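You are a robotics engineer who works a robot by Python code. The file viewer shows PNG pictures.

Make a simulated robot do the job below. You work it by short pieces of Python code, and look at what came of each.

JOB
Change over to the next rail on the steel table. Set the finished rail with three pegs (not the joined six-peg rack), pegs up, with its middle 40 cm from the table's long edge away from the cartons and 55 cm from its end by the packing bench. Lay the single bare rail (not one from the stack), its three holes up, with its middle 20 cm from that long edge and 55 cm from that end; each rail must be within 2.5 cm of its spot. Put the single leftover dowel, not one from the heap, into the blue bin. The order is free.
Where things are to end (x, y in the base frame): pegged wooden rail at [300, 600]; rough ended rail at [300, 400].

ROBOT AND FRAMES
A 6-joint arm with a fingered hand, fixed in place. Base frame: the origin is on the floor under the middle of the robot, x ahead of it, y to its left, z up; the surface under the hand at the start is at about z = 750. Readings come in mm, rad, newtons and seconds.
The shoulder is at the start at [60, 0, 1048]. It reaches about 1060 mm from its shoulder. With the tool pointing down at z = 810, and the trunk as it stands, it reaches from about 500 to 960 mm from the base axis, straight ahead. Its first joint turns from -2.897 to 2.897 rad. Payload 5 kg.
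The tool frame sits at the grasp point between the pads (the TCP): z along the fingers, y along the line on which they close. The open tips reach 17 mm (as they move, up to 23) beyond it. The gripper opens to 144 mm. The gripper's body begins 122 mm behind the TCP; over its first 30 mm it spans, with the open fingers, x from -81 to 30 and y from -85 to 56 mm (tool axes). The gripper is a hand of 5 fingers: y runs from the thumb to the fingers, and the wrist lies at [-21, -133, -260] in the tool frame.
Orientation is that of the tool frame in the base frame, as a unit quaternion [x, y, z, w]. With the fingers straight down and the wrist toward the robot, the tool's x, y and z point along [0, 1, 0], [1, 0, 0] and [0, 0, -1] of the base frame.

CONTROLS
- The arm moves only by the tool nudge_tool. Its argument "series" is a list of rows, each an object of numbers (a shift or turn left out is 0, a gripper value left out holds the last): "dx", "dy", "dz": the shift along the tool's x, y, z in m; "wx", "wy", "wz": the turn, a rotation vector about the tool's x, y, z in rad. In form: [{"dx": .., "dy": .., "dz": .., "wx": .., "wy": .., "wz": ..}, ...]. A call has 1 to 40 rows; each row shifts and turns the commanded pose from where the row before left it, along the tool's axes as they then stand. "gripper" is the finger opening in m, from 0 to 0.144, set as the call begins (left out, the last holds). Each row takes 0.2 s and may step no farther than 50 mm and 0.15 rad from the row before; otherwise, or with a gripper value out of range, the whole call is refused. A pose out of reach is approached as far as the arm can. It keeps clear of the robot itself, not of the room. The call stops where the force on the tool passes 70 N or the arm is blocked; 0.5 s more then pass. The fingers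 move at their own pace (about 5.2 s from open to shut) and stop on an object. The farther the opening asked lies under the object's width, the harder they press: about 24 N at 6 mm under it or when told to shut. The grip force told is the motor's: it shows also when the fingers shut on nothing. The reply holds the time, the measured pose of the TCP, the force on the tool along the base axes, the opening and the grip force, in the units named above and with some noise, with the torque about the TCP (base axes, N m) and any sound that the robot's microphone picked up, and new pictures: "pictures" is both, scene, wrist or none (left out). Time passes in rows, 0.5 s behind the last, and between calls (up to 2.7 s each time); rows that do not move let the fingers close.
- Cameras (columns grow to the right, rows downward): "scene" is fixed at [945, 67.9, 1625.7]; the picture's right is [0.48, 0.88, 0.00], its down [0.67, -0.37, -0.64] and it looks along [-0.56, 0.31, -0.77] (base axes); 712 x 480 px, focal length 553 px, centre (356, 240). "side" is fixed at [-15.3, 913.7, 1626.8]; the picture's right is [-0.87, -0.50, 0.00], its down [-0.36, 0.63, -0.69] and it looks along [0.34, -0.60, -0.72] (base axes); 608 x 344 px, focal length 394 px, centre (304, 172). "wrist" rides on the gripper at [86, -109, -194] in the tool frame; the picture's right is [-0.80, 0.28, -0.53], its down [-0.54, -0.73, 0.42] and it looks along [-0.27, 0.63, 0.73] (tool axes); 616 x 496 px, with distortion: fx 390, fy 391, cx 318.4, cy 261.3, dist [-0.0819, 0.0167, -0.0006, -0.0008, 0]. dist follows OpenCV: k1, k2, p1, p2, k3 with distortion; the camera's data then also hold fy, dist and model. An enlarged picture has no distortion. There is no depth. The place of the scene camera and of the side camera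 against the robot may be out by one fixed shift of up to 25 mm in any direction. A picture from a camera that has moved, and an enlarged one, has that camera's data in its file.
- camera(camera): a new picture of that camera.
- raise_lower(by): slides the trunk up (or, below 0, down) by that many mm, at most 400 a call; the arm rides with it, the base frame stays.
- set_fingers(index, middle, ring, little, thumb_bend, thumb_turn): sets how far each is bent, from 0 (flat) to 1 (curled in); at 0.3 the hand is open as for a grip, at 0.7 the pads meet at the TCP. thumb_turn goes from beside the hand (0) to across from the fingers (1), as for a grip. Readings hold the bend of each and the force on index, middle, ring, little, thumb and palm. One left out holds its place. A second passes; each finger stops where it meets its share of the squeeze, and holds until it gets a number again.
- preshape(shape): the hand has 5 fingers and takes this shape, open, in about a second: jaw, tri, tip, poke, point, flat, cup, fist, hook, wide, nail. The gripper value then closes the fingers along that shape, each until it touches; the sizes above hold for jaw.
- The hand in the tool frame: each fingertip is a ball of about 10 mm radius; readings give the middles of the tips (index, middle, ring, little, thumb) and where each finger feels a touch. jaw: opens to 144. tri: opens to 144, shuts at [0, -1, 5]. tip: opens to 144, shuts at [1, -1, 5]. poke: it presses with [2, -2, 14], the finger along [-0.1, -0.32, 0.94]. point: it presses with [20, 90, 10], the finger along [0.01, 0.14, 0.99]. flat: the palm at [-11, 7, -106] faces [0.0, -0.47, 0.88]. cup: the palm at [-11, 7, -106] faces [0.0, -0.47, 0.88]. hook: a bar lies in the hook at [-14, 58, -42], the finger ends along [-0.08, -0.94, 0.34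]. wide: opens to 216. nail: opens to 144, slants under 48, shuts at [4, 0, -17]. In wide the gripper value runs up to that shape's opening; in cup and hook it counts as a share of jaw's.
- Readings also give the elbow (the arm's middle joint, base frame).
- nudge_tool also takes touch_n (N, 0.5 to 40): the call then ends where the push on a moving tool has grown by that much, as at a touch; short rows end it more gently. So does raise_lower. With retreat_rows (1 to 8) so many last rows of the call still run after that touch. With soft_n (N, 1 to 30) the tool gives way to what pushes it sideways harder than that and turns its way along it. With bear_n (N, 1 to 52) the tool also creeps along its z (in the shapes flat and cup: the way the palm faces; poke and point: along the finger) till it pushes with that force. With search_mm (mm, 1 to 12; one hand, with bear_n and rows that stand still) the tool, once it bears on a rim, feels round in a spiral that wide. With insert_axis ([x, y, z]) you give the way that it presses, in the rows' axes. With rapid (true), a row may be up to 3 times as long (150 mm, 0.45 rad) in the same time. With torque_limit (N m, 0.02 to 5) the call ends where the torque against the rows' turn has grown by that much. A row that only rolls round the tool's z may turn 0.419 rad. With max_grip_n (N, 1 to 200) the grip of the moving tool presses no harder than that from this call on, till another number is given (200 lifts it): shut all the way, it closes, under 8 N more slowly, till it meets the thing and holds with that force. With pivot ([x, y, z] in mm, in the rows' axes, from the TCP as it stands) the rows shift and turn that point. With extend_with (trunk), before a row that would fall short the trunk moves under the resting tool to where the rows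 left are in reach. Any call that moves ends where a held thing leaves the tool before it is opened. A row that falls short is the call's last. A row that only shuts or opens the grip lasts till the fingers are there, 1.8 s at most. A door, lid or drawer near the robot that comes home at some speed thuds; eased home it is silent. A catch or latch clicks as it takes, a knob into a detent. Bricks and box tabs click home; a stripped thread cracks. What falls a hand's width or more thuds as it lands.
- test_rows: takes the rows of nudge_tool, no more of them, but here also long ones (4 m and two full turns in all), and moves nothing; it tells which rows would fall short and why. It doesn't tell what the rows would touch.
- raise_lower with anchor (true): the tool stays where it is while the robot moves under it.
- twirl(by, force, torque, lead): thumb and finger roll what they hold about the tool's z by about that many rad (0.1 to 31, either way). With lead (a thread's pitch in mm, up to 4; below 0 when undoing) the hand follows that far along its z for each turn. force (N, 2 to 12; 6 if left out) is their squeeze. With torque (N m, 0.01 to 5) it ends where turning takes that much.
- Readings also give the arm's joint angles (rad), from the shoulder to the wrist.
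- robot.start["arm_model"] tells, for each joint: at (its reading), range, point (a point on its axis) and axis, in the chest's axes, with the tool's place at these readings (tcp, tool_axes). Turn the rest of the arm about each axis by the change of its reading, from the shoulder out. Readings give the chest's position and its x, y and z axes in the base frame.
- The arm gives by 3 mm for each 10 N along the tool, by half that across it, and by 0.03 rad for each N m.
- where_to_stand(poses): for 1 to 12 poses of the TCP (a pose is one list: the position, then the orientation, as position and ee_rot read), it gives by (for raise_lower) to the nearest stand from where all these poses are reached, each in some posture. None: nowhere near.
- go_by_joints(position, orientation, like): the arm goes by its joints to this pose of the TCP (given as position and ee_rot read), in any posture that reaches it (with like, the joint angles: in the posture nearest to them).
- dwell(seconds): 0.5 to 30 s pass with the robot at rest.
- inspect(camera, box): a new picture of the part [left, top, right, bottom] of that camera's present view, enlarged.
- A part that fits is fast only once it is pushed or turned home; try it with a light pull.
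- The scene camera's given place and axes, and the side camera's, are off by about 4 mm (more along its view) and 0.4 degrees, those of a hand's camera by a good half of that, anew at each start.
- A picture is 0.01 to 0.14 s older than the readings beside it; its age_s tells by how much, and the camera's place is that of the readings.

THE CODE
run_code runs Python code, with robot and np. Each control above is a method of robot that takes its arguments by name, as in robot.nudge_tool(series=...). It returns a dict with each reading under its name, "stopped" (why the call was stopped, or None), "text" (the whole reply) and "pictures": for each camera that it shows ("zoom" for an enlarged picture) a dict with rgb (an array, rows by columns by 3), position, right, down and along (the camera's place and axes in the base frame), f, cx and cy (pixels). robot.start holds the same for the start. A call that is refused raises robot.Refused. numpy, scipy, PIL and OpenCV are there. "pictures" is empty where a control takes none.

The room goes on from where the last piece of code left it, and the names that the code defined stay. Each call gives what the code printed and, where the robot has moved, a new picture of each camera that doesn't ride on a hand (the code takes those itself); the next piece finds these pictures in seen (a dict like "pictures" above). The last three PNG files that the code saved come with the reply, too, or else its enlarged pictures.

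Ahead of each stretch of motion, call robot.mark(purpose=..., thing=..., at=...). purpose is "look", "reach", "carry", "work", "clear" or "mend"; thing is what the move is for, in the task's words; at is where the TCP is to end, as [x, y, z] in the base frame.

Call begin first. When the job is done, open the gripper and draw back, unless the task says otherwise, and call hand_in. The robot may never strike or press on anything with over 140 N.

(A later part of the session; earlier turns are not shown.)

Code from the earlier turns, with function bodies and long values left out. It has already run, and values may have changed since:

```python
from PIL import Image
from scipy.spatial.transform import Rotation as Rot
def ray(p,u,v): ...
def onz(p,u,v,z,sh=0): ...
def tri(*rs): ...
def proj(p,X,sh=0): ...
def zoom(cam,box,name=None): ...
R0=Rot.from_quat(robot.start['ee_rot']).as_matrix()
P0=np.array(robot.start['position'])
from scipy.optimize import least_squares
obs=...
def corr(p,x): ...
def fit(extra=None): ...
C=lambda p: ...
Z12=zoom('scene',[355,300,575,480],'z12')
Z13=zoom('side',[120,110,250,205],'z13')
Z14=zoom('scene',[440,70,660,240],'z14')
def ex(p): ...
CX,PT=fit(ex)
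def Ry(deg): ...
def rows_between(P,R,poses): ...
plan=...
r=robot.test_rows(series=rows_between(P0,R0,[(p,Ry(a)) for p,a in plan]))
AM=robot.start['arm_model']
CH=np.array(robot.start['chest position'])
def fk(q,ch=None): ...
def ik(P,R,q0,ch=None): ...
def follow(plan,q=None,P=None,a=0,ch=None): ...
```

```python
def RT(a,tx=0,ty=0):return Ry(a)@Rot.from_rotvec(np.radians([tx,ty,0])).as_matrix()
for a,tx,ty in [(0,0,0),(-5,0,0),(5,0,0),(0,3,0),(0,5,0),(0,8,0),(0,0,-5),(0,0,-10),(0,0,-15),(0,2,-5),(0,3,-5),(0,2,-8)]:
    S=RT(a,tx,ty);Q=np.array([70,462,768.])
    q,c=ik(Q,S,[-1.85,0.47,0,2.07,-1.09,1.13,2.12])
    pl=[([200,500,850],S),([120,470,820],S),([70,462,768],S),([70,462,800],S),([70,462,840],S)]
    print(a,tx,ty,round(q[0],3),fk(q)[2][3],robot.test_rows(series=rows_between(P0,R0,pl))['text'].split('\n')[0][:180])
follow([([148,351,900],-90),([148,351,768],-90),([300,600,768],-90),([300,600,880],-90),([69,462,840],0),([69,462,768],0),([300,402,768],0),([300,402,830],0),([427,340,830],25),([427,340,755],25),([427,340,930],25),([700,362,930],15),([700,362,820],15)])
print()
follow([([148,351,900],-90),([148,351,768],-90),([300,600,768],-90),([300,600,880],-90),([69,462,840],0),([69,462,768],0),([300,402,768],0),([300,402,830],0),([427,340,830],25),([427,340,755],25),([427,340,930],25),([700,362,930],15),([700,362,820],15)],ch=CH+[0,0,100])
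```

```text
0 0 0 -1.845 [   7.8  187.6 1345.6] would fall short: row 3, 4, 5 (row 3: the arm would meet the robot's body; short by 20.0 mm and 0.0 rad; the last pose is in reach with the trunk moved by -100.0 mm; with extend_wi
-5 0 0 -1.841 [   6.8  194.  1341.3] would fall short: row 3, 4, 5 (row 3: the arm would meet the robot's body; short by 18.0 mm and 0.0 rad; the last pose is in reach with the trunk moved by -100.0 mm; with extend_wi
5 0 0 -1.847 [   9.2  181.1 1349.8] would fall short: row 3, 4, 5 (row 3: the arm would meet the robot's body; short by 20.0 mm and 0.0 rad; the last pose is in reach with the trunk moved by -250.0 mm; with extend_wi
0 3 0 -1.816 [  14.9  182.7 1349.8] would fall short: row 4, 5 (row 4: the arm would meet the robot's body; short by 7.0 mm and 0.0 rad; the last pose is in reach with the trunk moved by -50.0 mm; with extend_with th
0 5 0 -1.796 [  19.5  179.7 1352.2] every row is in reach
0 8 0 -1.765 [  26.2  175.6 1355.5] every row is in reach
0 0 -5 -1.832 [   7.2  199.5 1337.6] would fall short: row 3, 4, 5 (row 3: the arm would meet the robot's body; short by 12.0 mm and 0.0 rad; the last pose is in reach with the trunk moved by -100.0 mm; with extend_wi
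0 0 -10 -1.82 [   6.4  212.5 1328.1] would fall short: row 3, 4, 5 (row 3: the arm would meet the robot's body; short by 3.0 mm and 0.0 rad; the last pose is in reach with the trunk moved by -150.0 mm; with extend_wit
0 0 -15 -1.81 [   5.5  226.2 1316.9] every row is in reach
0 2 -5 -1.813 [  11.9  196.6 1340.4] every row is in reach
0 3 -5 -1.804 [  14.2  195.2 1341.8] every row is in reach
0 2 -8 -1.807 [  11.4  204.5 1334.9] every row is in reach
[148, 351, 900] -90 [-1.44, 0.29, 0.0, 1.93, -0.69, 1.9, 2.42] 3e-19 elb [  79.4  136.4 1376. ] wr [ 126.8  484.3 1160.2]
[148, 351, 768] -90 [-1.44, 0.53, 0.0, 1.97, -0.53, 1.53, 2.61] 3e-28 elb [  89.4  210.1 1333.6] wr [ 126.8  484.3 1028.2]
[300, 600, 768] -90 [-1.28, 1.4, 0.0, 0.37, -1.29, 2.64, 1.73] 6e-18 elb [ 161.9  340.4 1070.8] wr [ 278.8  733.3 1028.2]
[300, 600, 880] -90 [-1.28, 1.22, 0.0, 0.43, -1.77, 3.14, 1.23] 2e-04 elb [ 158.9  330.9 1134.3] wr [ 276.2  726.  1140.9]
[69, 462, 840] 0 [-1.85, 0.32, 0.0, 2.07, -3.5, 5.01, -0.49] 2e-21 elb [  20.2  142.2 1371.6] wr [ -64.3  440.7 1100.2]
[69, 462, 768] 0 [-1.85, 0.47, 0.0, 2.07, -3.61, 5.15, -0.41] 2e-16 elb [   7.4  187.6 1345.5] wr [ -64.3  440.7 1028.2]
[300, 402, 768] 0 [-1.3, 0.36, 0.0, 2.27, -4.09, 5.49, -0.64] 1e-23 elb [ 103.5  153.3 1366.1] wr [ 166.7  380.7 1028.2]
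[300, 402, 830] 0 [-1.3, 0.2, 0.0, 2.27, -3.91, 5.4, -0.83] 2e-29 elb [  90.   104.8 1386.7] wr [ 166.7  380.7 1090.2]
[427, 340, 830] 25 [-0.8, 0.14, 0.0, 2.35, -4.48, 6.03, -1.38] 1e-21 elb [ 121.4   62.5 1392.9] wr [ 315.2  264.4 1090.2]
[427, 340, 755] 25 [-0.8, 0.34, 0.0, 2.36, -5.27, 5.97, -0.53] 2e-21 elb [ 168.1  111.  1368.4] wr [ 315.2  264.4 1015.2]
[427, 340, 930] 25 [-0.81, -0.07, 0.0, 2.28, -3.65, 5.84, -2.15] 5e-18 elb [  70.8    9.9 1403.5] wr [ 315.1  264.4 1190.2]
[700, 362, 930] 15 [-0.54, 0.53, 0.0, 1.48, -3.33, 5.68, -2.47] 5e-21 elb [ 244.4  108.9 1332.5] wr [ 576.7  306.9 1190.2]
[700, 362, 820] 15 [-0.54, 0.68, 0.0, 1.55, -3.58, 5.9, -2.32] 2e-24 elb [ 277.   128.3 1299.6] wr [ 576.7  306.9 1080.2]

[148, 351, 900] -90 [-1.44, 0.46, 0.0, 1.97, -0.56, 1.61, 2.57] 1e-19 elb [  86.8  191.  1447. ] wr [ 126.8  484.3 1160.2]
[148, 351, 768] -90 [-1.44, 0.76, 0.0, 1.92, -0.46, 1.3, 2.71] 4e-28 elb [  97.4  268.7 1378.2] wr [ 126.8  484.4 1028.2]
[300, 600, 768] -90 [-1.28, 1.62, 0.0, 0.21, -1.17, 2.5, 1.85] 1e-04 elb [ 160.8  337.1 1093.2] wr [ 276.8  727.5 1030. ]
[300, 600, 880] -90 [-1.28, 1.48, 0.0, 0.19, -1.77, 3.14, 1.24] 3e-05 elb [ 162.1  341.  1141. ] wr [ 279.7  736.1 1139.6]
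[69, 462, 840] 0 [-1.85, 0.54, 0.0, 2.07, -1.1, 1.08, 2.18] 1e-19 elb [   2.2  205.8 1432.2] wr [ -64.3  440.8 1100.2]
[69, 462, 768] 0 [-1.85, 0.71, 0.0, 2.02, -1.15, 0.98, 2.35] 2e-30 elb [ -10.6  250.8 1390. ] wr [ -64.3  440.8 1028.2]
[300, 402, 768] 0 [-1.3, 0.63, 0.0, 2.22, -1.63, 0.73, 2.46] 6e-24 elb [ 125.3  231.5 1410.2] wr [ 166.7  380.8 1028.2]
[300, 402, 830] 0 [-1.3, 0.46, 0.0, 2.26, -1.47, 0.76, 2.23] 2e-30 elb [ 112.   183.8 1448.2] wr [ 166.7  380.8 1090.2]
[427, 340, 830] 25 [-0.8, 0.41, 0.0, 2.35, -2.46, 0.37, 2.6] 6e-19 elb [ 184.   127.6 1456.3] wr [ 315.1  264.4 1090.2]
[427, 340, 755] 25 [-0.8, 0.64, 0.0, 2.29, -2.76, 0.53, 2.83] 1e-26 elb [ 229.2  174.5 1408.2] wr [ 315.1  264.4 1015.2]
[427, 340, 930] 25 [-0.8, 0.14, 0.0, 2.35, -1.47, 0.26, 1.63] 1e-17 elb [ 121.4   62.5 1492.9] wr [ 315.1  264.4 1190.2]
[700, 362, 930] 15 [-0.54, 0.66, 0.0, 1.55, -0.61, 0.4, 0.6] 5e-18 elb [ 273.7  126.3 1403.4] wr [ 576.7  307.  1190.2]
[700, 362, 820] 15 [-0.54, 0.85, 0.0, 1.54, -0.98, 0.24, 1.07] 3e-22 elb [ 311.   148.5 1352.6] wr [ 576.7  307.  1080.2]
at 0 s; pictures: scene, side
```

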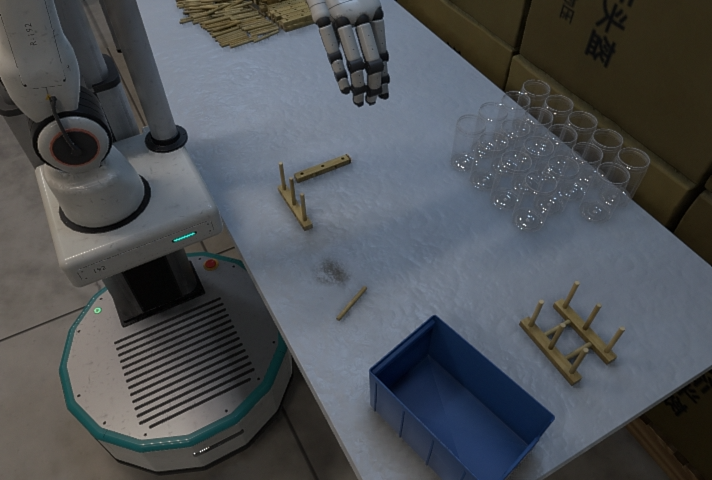

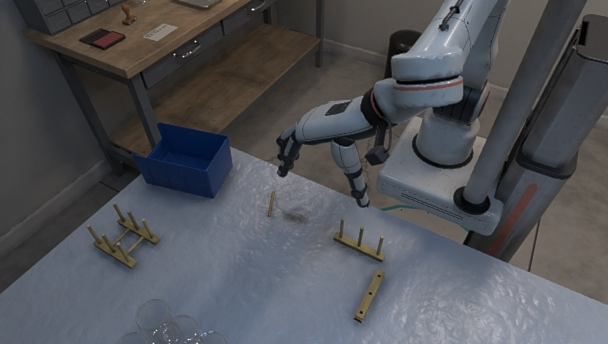

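```python
from scipy.spatial.transform import Slerp
from scipy.interpolate import BSpline
cur=robot.start
CMD=[P0.copy(),R0.copy()]
def pose(r):return np.array(r['position'],float),Rot.from_quat(r['ee_rot']).as_matrix()
def curve(P,R,ctrl,S,n,rs=(0,1)):
    c=np.array([P]+list(ctrl),float);k=min(2,len(c)-1)
    t=np.r_[[0]*k,np.linspace(0,1,len(c)-k+1),[1]*k]
    X=BSpline(t,c,k)(np.linspace(0,1,400));L=np.r_[0,np.cumsum(np.linalg.norm(np.diff(X,axis=0),axis=1))]
    v=np.minimum(1,np.minimum(np.arange(n)+.7,n-.3-np.arange(n))/max(1.,n*.25));s=np.cumsum(v)/v.sum()
    sl=Slerp([0,1],Rot.from_matrix([R,S]));out=[]
    for u in s:
        a=float(np.clip((u-rs[0])/(rs[1]-rs[0]),0,1))
        out.append((np.array([np.interp(u*L[-1],L,X[:,i]) for i in range(3)]),sl(a).as_matrix()))
    return out
def chk(rows):
    print('max step',round(max(np.linalg.norm([r['dx'],r['dy'],r['dz']]) for r in rows)*1000,1),round(max(np.linalg.norm([r['wx'],r['wy'],r['wz']]) for r in rows),3))
    t=robot.test_rows(series=rows)['text'].split('\n')[0];print(t);return t.startswith('every')
def show(r):
    for k in ('stopped','t','position','ee_rot','force','finger_gap','grip_force','finger forces','fingertips','joint angles','chest position'):print(k,r.get(k))
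    for k in r:
        if k not in robot.start:print(k,r[k])
def wpic(r,name='w'):
    p=r['pictures']['wrist'];p['cam']='wrist';Image.fromarray(p['rgb']).save(name+'.png');return p
rows=rows_between(P0,R0,curve(P0,R0,[[149,351.5,960],[149,351.5,880]],Ry(-90),20,(0,.9)))
if chk(rows):
    robot.mark(purpose='reach',thing='finished rail with three pegs',at=[149,351.5,772])
    cur=robot.nudge_tool(series=rows,gripper=0.036,pictures='wrist');show(cur);W1=wpic(cur)
    for n in ('peg1','peg2','peg3','c1','h1'):print(n,proj(C(W1),PT[n]))
```

```text
max step 16.8 0.113
every row is in reach
stopped None
t 5.2
position [149.6, 351.5, 881.3]
ee_rot [1.0, 0.002, -0.002, 0.0]
force [0.1, -0.2, 0.5]
finger_gap 37.6
grip_force 0.0
finger forces [0.1, 0.0, 0.0, 0.0, 0.0, 0.0]
fingertips [[8.7, 26.5, 4.9], [-15.0, 28.6, 5.7], [-38.4, 28.5, -0.7], [-61.2, 32.4, -16.9], [0.1, -28.2, 3.2]]
joint angles [-1.428, 0.312, 0.0, 1.948, -0.667, 1.841, 2.447]
chest position [0.4, 1.7, 1047.6]
joints allow a turn about the tool's z of [0.873, -1.92]
peg1 [346.2 397.3]
peg2 [284.7 361.5]
peg3 [216.6 321.5]
c1 [158.9 350.8]
h1 [297.  491.7]
at 5 s; pictures: scene, side, w.png
```

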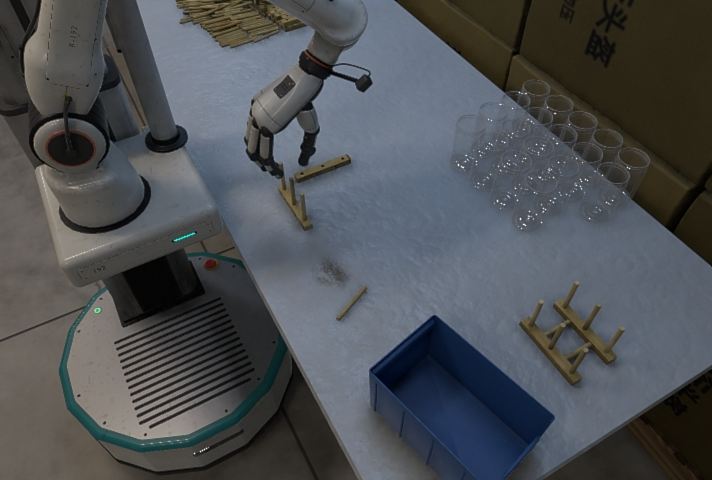

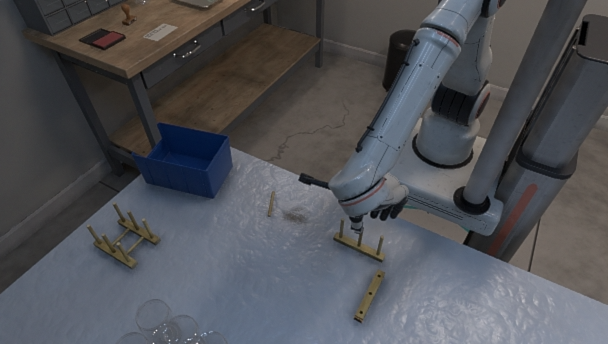

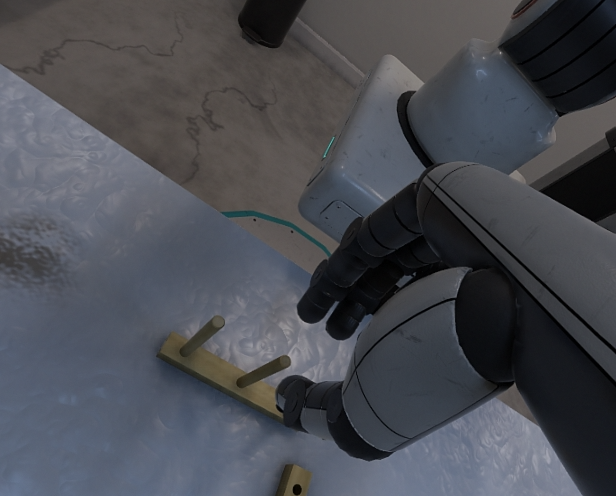

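```python
CMD=[np.array([149,351.5,880.]),Ry(-90)]
def go(ctrl,S,n,rs=(0,1),hold=0,test=True,**kw):
    global cur,CMD
    ps=curve(CMD[0],CMD[1],ctrl,S,n,rs);rows=rows_between(CMD[0],CMD[1],ps)
    if test and not chk(rows):raise RuntimeError('not in reach')
    cur=robot.nudge_tool(series=rows+[dict(dx=0)]*hold,**kw)
    CMD=list(pose(cur)) if cur['stopped'] or 'bear_n' in kw else [ps[-1][0],ps[-1][1]]
    show(cur);return cur
go([[148.5,351.5,779]],Ry(-90),7)
go([[148.5,351.5,764]],Ry(-90),8,touch_n=2,pictures='wrist');W2=wpic(cur)
zoom('scene',[240,130,380,250],'a');
```

```text
max step 17.6 0.0
every row is in reach
stopped None
t 7.0
position [149.4, 351.7, 780.7]
ee_rot [1.0, 0.001, -0.001, 0.0]
force [0.4, -0.1, 0.2]
finger_gap 37.6
grip_force 0.1
finger forces [0.1, 0.1, 0.0, 0.0, 0.0, 0.1]
fingertips [[8.7, 26.5, 4.9], [-15.0, 28.6, 5.7], [-38.4, 28.5, -0.7], [-61.2, 32.4, -16.9], [0.1, -28.2, 3.2]]
joint angles [-1.429, 0.499, 0.0, 1.977, -0.545, 1.555, 2.59]
chest position [0.4, 1.7, 1047.6]
joints allow a turn about the tool's z of [0.873, -1.745]
max step 2.3 0.0
every row is in reach
stopped stopped in row 8: the force on the tool changed by as much as was asked; the commanded pose now lies on the row's line, as far along as the tool got
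t 9.1
position [149.8, 349.4, 766.9]
ee_rot [1.0, 0.001, -0.001, -0.001]
force [0.2, 0.2, 2.3]
finger_gap 38.2
grip_force 0.1
finger forces [0.6, 0.0, 0.0, 0.1, 1.7, 0.0]
fingertips [[8.1, 28.0, 5.8], [-15.0, 28.6, 5.7], [-38.4, 28.5, -0.7], [-61.2, 32.4, -16.9], [0.1, -28.2, 3.2]]
joint angles [-1.429, 0.524, 0.0, 1.979, -0.532, 1.518, 2.608]
chest position [0.4, 1.7, 1047.6]
touch [[14.1, 29.1, 17.6], None, None, None, [6.1, -34.8, 17.2]]
joints allow a turn about the tool's z of [0.873, -1.745]
stopped in row 8 the force on the tool changed by as much as was asked; the commanded pose now lies on the row's line, as far along as the tool got
at 9 s; pictures: scene, side, w.png, a.png
```

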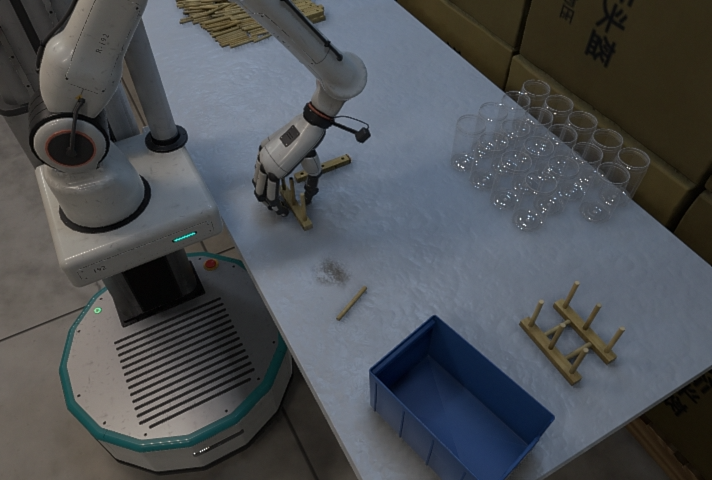

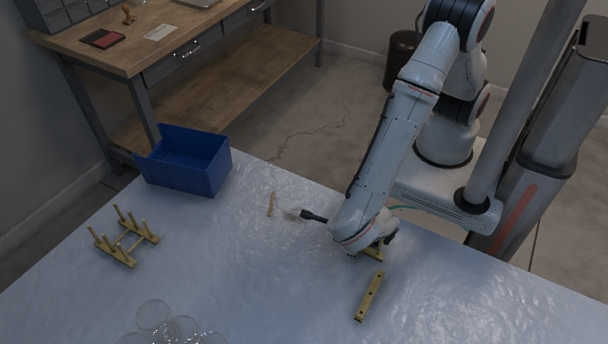

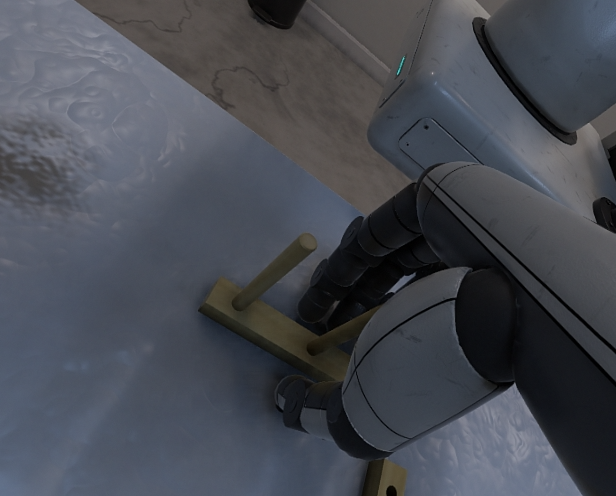

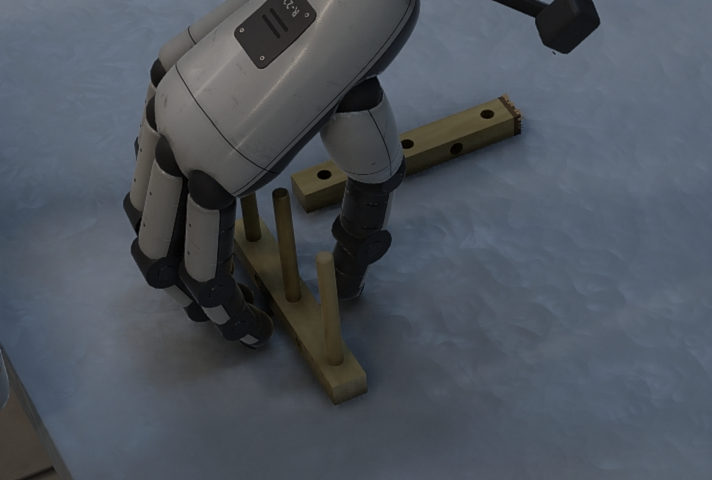

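```python
cur=robot.nudge_tool(series=[dict(dz=-0.0015)]+[dict(dx=0)]*5,gripper=0.0,max_grip_n=12,pictures='wrist');show(cur);W3=wpic(cur)
zoom('scene',[240,130,380,250],'a');
```

```text
stopped None
t 10.7
position [150.5, 350.5, 769.0]
ee_rot [1.0, 0.001, -0.001, 0.0]
force [1.4, 0.1, 0.2]
finger_gap 12.7
grip_force 12.7
finger forces [8.6, 2.2, 1.6, 0.0, 12.5, 0.1]
fingertips [[8.1, 18.0, 6.5], [-15.8, 17.7, 4.7], [-39.2, 16.2, 1.3], [-61.1, 14.5, -17.6], [0.6, -18.9, 4.2]]
joint angles [-1.428, 0.522, 0.0, 1.977, -0.534, 1.525, 2.604]
chest position [0.4, 1.8, 1047.6]
mean force [0.16, -0.01, 0.41]
touch [[8.1, 10.2, 6.6], [-15.1, 9.0, 4.7], [-38.4, 8.3, 3.9], None, [-0.3, -10.3, 5.3]]
joints allow a turn about the tool's z of [0.873, -1.745]
at 11 s; pictures: scene, side, w.png, a.png
```

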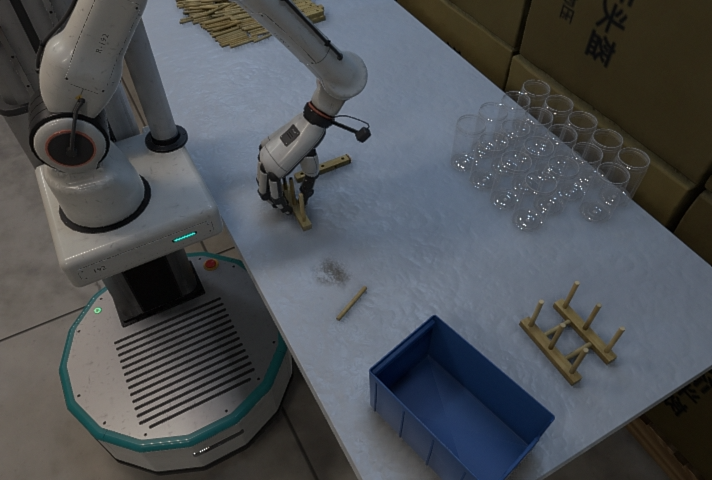

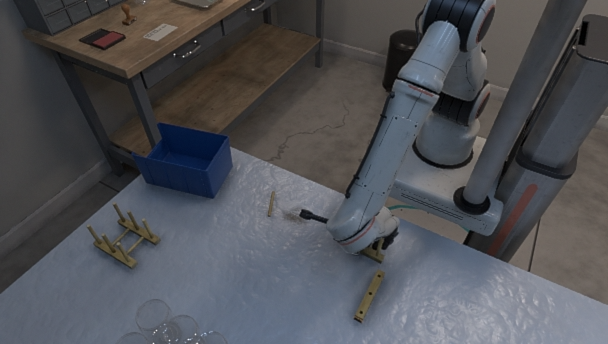

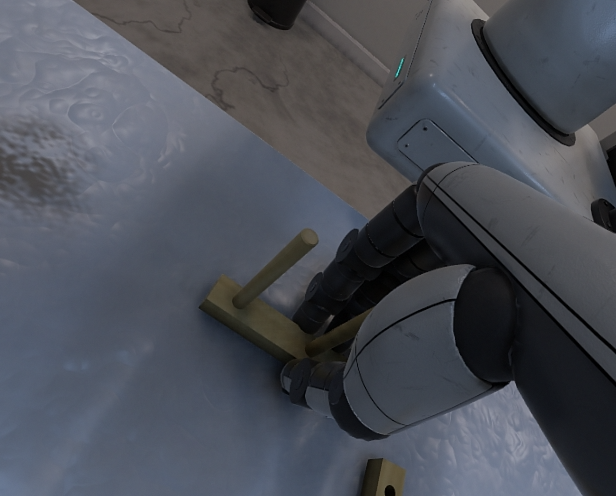

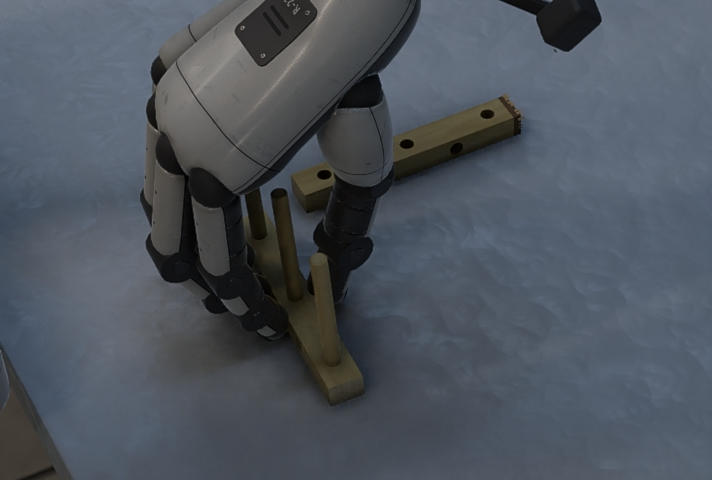

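```python
CMD=[np.array([150,350.5,768.7]),Ry(-90)]
robot.mark(purpose='carry',thing='finished rail with three pegs',at=[300,600,769])
go([[150,350.5,790]],Ry(-90),4)
if cur['finger forces'][4]>8 and cur['finger_gap']>10:
    go([[155,358,815],[290,585,815],[300,600,785]],Ry(0),18,(0.05,.92),pictures='wrist');W4=wpic(cur)
    ZA=zoom('scene',[370,130,510,250],'a');ZB=zoom('side',[170,220,310,344],'b')
```

```text
max step 6.3 0.0
every row is in reach
stopped None
t 12.0
position [149.8, 349.7, 790.6]
ee_rot [1.0, 0.001, -0.001, 0.001]
force [0.4, -0.7, 0.6]
finger_gap 9.3
grip_force 9.4
finger forces [0.1, 0.4, 0.0, 0.0, 0.1, 0.1]
fingertips [[7.0, 9.0, 3.3], [-15.8, 15.1, 5.0], [-39.5, 13.0, 0.1], [-59.8, 13.9, -17.4], [0.9, -8.6, 2.0]]
joint angles [-1.428, 0.476, 0.0, 1.979, -0.555, 1.58, 2.578]
chest position [0.4, 1.8, 1047.6]
touch [None, [-8.8, 9.1, 3.9], None, None, None]
joints allow a turn about the tool's z of [0.873, -1.745]
at 12 s; pictures: scene, side
```

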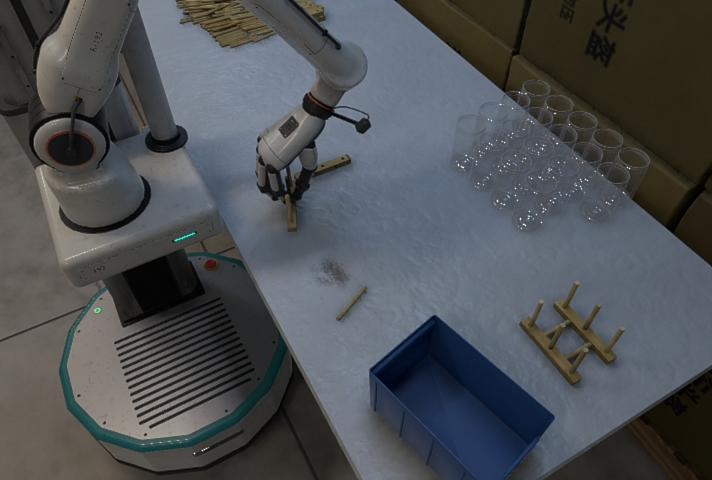

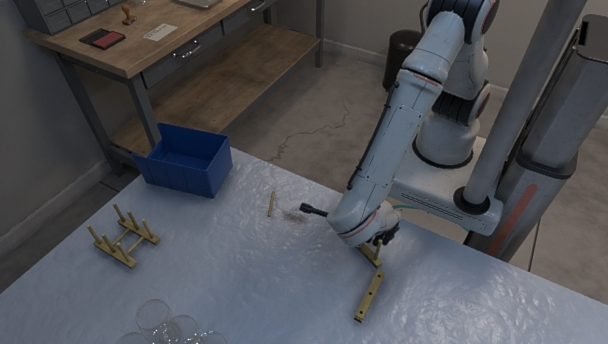

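```python
print(cur['text'])
r=robot.camera(camera='wrist');W4=wpic(r);print(r.keys())
ZA=zoom('scene',[240,140,360,250],'a');ZB=zoom('side',[330,215,420,325],'b')
```

```text
t: 12.0
position: [149.8, 349.7, 790.6]
ee_rot: [1.0, 0.001, -0.001, 0.001]
force: [0.4, -0.7, 0.6]
ft_torque: [-0.01, -0.03, -0.03]
finger_gap: 9.3
grip_force: 9.4
shape: jaw
bend: [0.71, 0.68, 0.69, 0.7, 0.68, 1.0]
finger forces: [0.1, 0.4, 0.0, 0.0, 0.1, 0.1]
fingertips: [[7.0, 9.0, 3.3], [-15.8, 15.1, 5.0], [-39.5, 13.0, 0.1], [-59.8, 13.9, -17.4], [0.9, -8.6, 2.0]]
touch: [-, [-8.8, 9.1, 3.9], -, -, -]
joint angles: [-1.428, 0.476, 0.0, 1.979, -0.555, 1.58, 2.578]
elbow: [87.5, 195.4, 1342.1]
joints allow a turn about the tool's z of: [0.873, -1.745]
trunk travel left (down, up): [-457.0, 133.0]
chest position: [0.4, 1.8, 1047.6]
chest axes: [[1.0, 0.0, 0.0002], [0.0, 1.0, -0.0018], [-0.0002, 0.0018, 1.0]]
dict_keys(['stopped', 'text', 'taken', 'pictures'])
at 12 s; pictures: w.png, a.png, b.png
```

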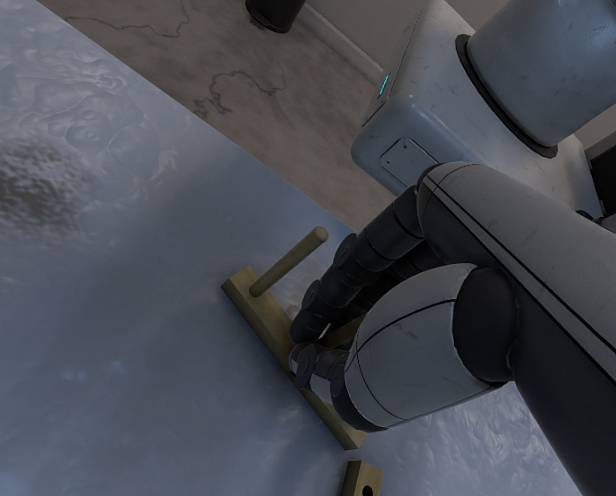

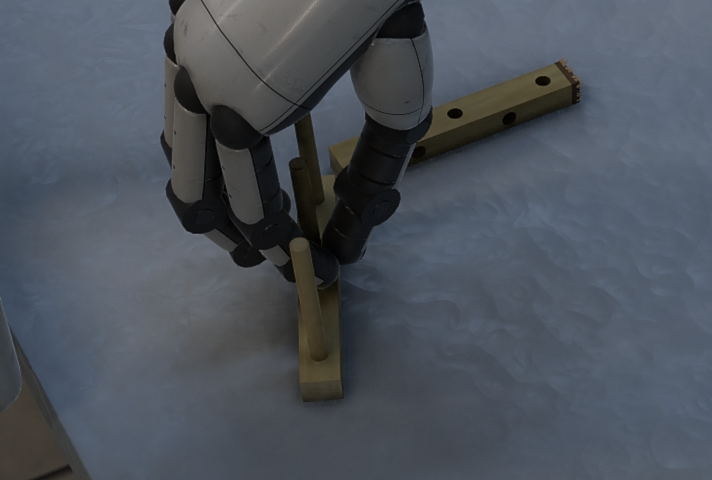

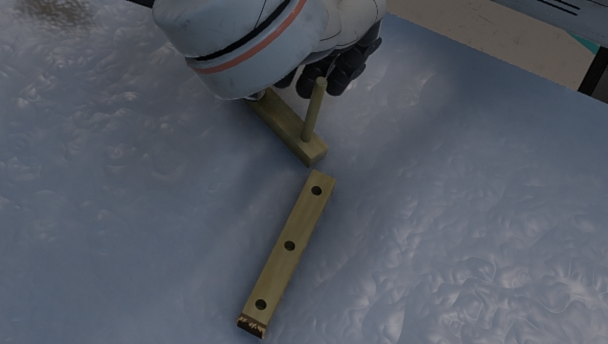

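```python
ZA['cam']='scene';ZB['cam']='side'
obs['peg3']+= [(W1,(218,321.5)),(W2,(307,241.5))];obs['peg2']+=[(W1,(285,361))];obs['h1']+=[(W1,(297,489.5))];obs['c1']+=[(W1,(159,351.5)),(W2,(202,301))]
def ex(p):
    r=[(p['E1'][2]-754.8)/.5,(p['E2'][2]-754.8)/.5,(p['h1'][2]-765)/.4,(p['h3'][2]-765)/.4,(p['peg1'][2]-p['peg3'][2])/.3]
    r+=[(p[n][2]-p['peg2'][2])/1.5 for n in ('A1','A3','B1','B3')]
    return r
CX,PT=fit(ex)
for n in PT:print(n,PT[n])
a=tri(ray(C(ZA),299,244),ray(C(W4),320,233));print('peg3 top',a)
print('peg1 top',onz(C(ZB),321.5,80,PT['peg1'][2]),'peg1 base',onz(C(ZB),306,137,765),onz(C(ZA),316,198,765))
print('peg3 base',onz(C(ZA),318,355,765),onz(C(W4),256,290,765))
print('peg2 top',onz(C(ZA),297,163,PT['peg1'][2]))
print('corners',onz(C(W4),225,277,765),onz(C(W4),249,265,765),onz(C(W4),360,447,765),onz(C(W4),347,450,750),onz(C(W4),221,286,750))
ZC=zoom('wrist',[200,210,400,460],'c')
```

```text
cost 18.85316726800123 shift [ 0.7 -0.6 19.1] [ 0.  -0.2 -0.1 -1.  -0.6  0.3 -0.  -0.1  0.  -0.8 -0.7  0.6  0.7 -1.2
 -1.   1.3 -0.4  0.4]
peg1 [ 95.1 350.8 843.9]
peg2 [148.6 350.4 843.6]
peg3 [201.5 350.6 843.9]
h1 [ 68.9 406.2 765. ]
h2 [ 69.  459.6 765. ]
h3 [ 68.7 512.8 765. ]
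A1 [636.1 600.3 843.1]
A2 [689.7 600.3 843.2]
A3 [742.3 600.7 843.3]
B1 [636.  681.9 843.2]
B2 [689.  682.4 842.8]
B3 [742.2 682.3 843.2]
E1 [448.1 299.8 755. ]
E2 [409.8 380.9 754.7]
c1 [218.7 359.8 766. ]
peg3 top (array([189.8, 321.5, 843.4]), [0.7, 0.7])
peg1 top [ 94.2 362.6 843.9] peg1 base [ 94.9 365.8 765. ] [ 90.9 367.9 765. ]
peg3 base [190.5 323.4 765. ] [189.7 322.3 765. ]
peg2 top [141.5 342.9 843.9]
corners [211.9 326.6 765. ] [201.8 308.4 765. ] [ 80.8 382.8 765. ] [ 80.2 383.5 750. ] [209.6 325.2 750. ]
at 12 s; pictures: c.png
```

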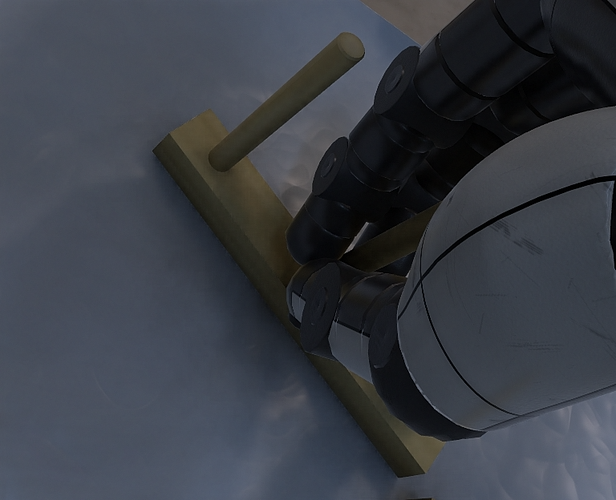

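```python
ZC['cam']='wrist'
P,R=pose(cur)
print('index tip in zoom',proj(C(ZC),P+R@np.array(cur['fingertips'][0])),'thumb',proj(C(ZC),P+R@np.array(cur['fingertips'][4])))
robot.mark(purpose='mend',thing='finished rail with three pegs',at=[138.5,343.7,824])
ps=[(CMD[0],CMD[1])]*2+curve(CMD[0],CMD[1],[[149,346,803],[138.3,343.7,824]],Ry(-90),6)
rows=rows_between(CMD[0],CMD[1],ps);chk(rows)
cur=robot.nudge_tool(series=rows,gripper=0.028,pictures='wrist');CMD=list(ps[-1]);show(cur)
ZA=zoom('scene',[240,140,360,250],'a');ZB=zoom('side',[330,215,420,325],'b');ZC=zoom('wrist',[220,250,400,430],'c')
for p,n in((ZA,'scene'),(ZB,'side'),(ZC,'wrist')):p['cam']=n
P,R=pose(cur)
print('index tip in zoom',proj(C(ZC),P+R@np.array(cur['fingertips'][0])),'thumb',proj(C(ZC),P+R@np.array(cur['fingertips'][4])))
```

```text
index tip in zoom [316.4 230. ] thumb [317.  286.8]
max step 7.5 0.0
every row is in reach
stopped None
t 14.8
position [136.8, 343.6, 824.7]
ee_rot [1.0, 0.001, -0.001, -0.001]
force [0.1, 0.4, 1.0]
finger_gap 29.1
grip_force 0.0
finger forces [0.1, 0.0, 0.0, 0.0, 0.1, 0.0]
fingertips [[9.2, 24.2, 5.0], [-15.5, 24.0, 5.1], [-39.2, 25.0, 0.1], [-59.8, 26.6, -16.8], [-0.1, -24.4, 4.3]]
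joint angles [-1.452, 0.391, 0.0, 2.005, -0.572, 1.66, 2.557]
chest position [0.3, 1.7, 1047.6]
joints allow a turn about the tool's z of [0.873, -1.745]
index tip in zoom [298.2 167.7] thumb [264.9 376.3]
at 15 s; pictures: scene, side, a.png, b.png, c.png
```

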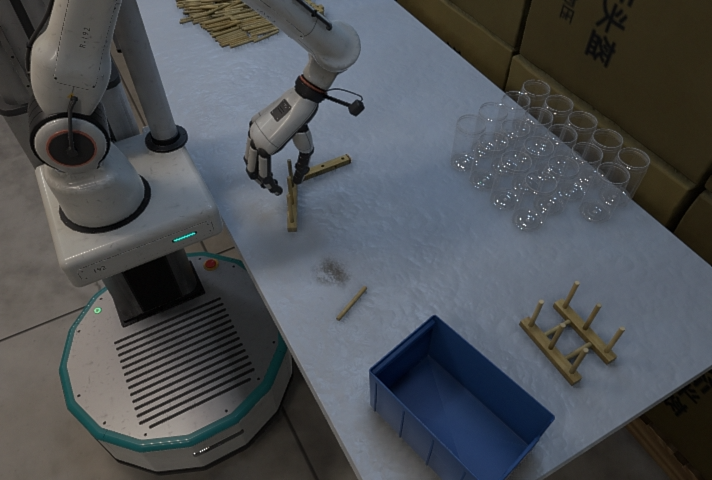

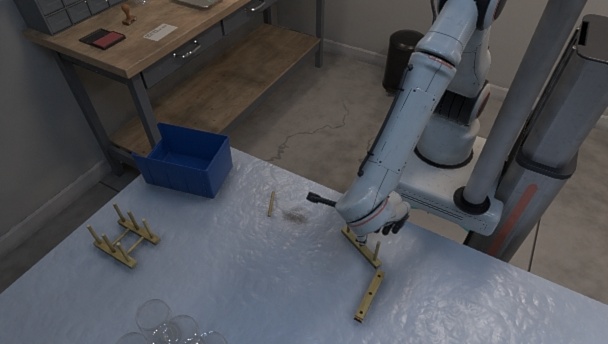

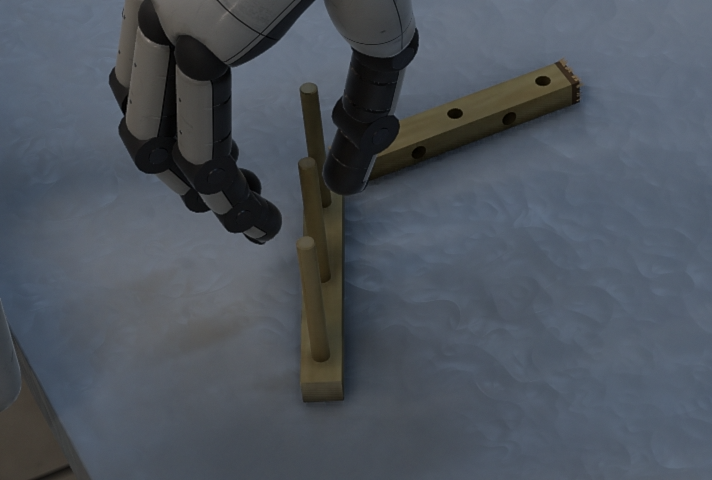

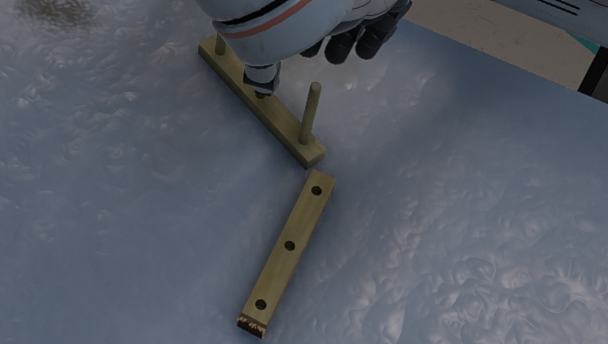

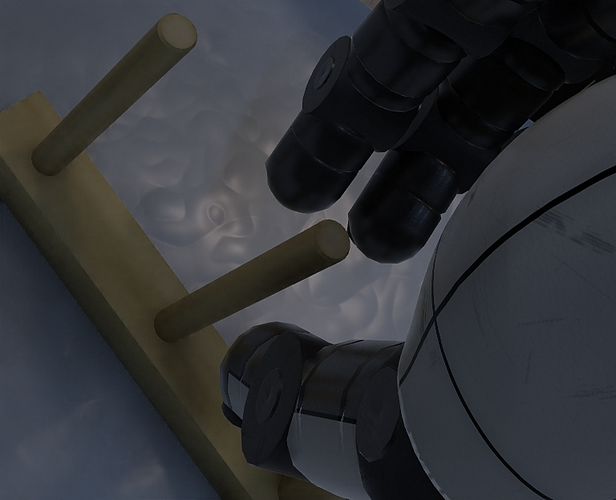

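```python
P,R=pose(cur)
T=lambda X:R.T@(np.array(X)-P)
X,e=tri(ray(C(ZA),307,162),ray(C(ZC),333,239.5));print('peg2 top',X,e,T(X))
print('peg2 by z',T(onz(C(ZC),333,239.5,843.7)),T(onz(C(ZA),307,162,843.7)),T(onz(C(ZC),170,326,765)))
for nm,a,c,i in(('index',(261,219),(303,175),0),('thumb',(345,174),(266,372),4)):
    X,e=tri(ray(C(ZA),*a),ray(C(ZC),*c));z=(P+R@np.array(cur['fingertips'][i]))[2]
    print(nm,T(X),e,cur['fingertips'][i],T(onz(C(ZC),*c,z)),T(onz(C(ZA),*a,z)))
print('middle',T(onz(C(ZC),386,226,819.6)),cur['fingertips'][1])
```

```text
peg2 top [143.9 346.8 845.3] [0.5, 0.5] [  7.   -3.2 -20.6]
peg2 by z [  5.8  -1.9 -19. ] [  6.2  -3.9 -19. ] [ 5.7 -1.9 59.7]
index [ 7.2 23.4  5.2] [0.1, 0.1] [9.2, 24.2, 5.0] [ 7.4 23.2  5. ] [ 7.3 23.5  5. ]
thumb [  0.7 -24.2   3. ] [0.2, 0.2] [-0.1, -24.4, 4.3] [  0.  -23.5   4.3] [ -0.3 -24.7   4.3]
middle [-17.5  23.6   5.1] [-15.5, 24.0, 5.1]
at 15 s; pictures: none, as the robot has not moved
```

```python
go([CMD[0]+[1.3,2.2,0]],Ry(-90),2,hold=8,gripper=0.0,max_grip_n=7,pictures='wrist')
ZA=zoom('scene',[240,140,360,250],'a');ZC=zoom('wrist',[220,250,400,430],'c')
```

```text
max step 1.3 0.0
every row is in reach
stopped stopped in row 10: the held thing left the tool; the commanded pose is now the measured one
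t 17.1
position [137.5, 345.6, 824.2]
ee_rot [1.0, 0.001, -0.001, 0.0]
force [-0.5, 0.0, 0.5]
finger_gap 0.0
grip_force 5.4
finger forces [0.0, 0.0, 0.0, 0.0, 0.1, 0.0]
fingertips [[8.1, 5.7, 5.1], [-15.4, 7.1, 5.2], [-39.3, 7.4, 0.3], [-59.5, 9.4, -17.0], [-0.1, -9.0, 4.2]]
joint angles [-1.45, 0.398, 0.0, 1.995, -0.576, 1.665, 2.552]
chest position [0.3, 1.7, 1047.6]
mean force [-0.01, -0.03, -0.1]
joints allow a turn about the tool's z of [0.873, -1.745]
stopped in row 10 the held thing left the tool; the commanded pose is now the measured one
at 17 s; pictures: scene, side, a.png, c.png
```

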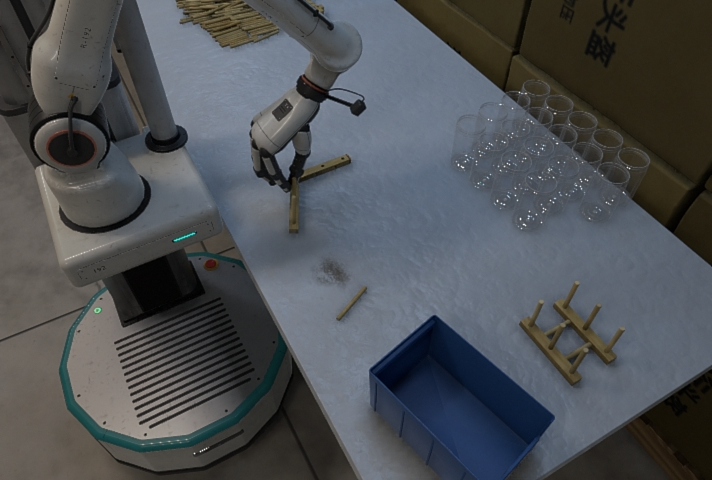

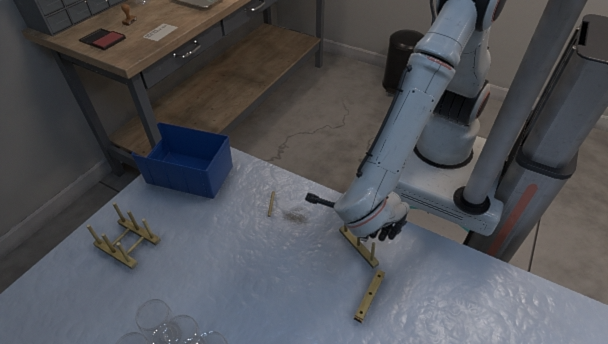

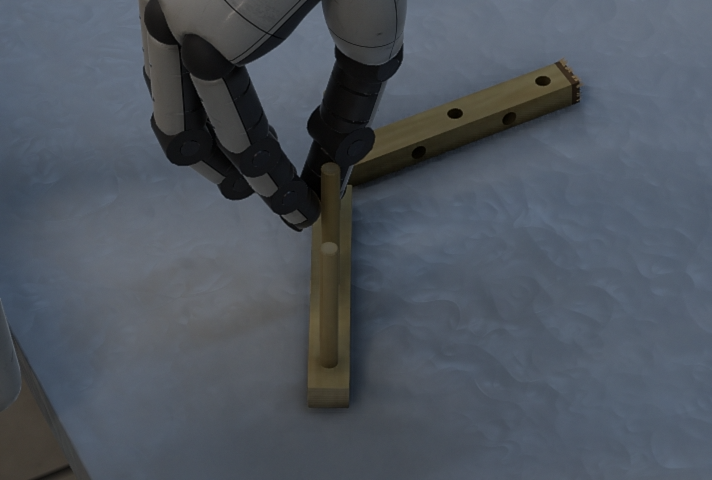

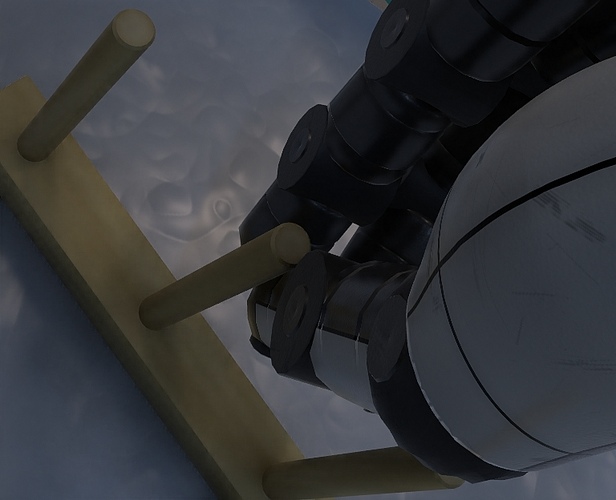

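```python
robot.mark(purpose='mend',thing='finished rail with three pegs',at=[136,345,874])
CMD[1]=Ry(-90)
go([[132,344,835],[136,345,874]],Ry(-90),6)
cur=robot.preshape(shape='nail');show(cur);print(cur['bend'])
ZA=zoom('scene',[220,90,380,250],'a');ZB=zoom('side',[330,215,420,325],'b');W5=wpic(robot.camera(camera='wrist'))
```

```text
max step 10.2 0.0
every row is in reach
stopped None
t 18.9
position [137.7, 344.9, 874.4]
ee_rot [1.0, 0.001, -0.002, -0.001]
force [0.2, 1.0, 0.5]
finger_gap 0.0
grip_force 2.8
finger forces [0.0, 0.0, 0.0, 0.0, 0.0, 0.1]
fingertips [[8.8, 6.9, 6.0], [-15.3, 6.3, 4.7], [-39.3, 7.4, 0.3], [-59.5, 9.4, -17.0], [-1.7, -9.2, 4.2]]
joint angles [-1.452, 0.305, 0.0, 1.976, -0.639, 1.813, 2.48]
chest position [0.3, 1.6, 1047.6]
joints allow a turn about the tool's z of [0.873, -1.745]
stopped None
t 19.8
position [137.7, 344.9, 874.4]
ee_rot [1.0, 0.001, -0.002, 0.0]
force [0.6, -0.1, 0.8]
finger_gap 131.0
grip_force 0.2
finger forces [0.0, 0.1, 0.1, 0.1, 0.1, 0.0]
fingertips [[0.5, 74.9, 6.2], [-12.2, -5.3, -65.5], [-34.5, -9.8, -75.6], [-51.5, -11.2, -82.1], [1.0, -77.9, 4.1]]
joint angles [-1.452, 0.307, 0.0, 1.974, -0.639, 1.813, 2.48]
chest position [0.3, 1.6, 1047.6]
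[0.33, 0.92, 0.94, 0.94, 0.33, 0.98]
at 20 s; pictures: scene, side, a.png, b.png, w.png
```

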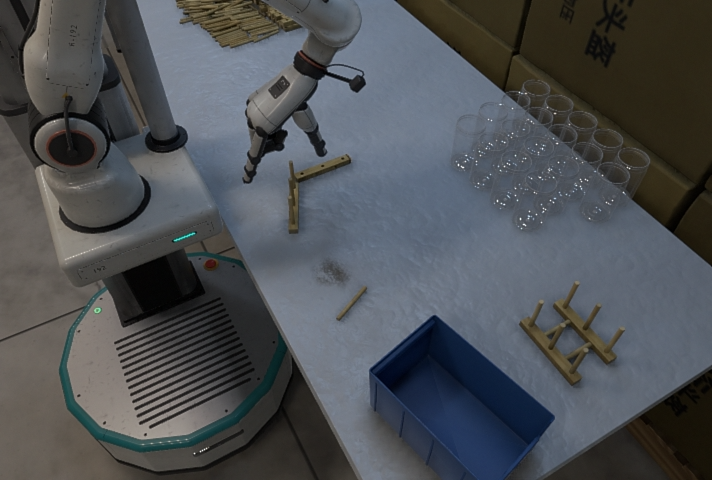

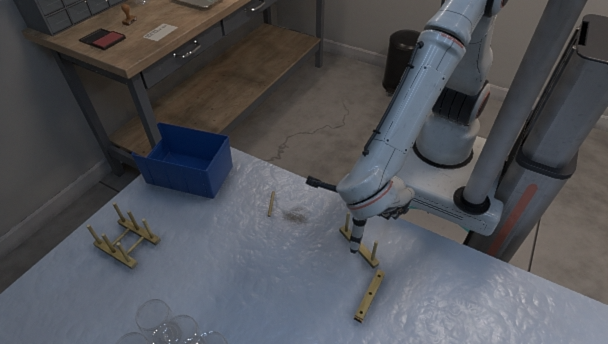

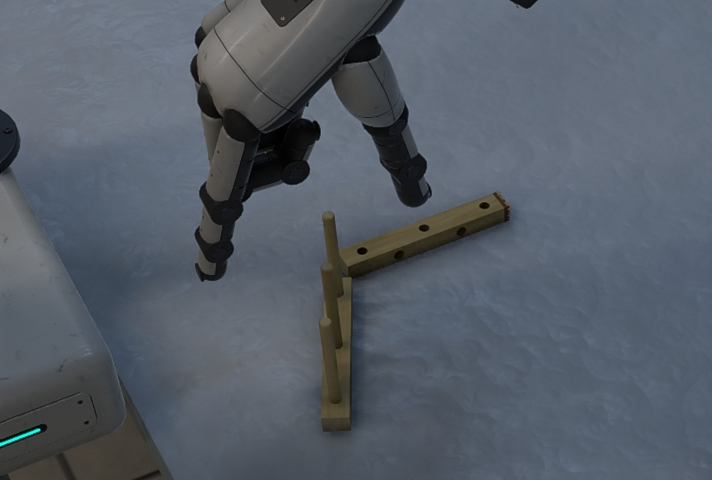

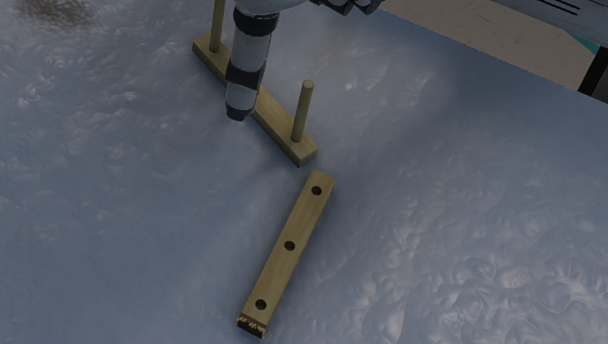

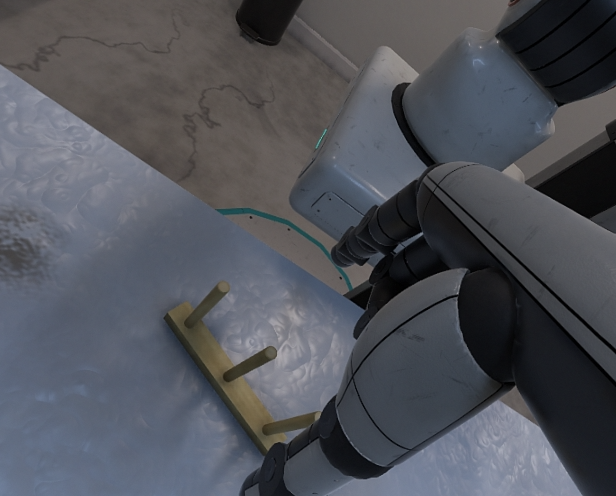

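```python
ZA=zoom('scene',[240,140,360,250],'a');ZC=zoom('wrist',[150,260,350,470],'c');ZB=zoom('side',[330,215,400,275],'b')
for p,n in((ZA,'scene'),(ZB,'side'),(ZC,'wrist')):p['cam']=n
```

```text
at 20 s; pictures: a.png, c.png, b.png
```

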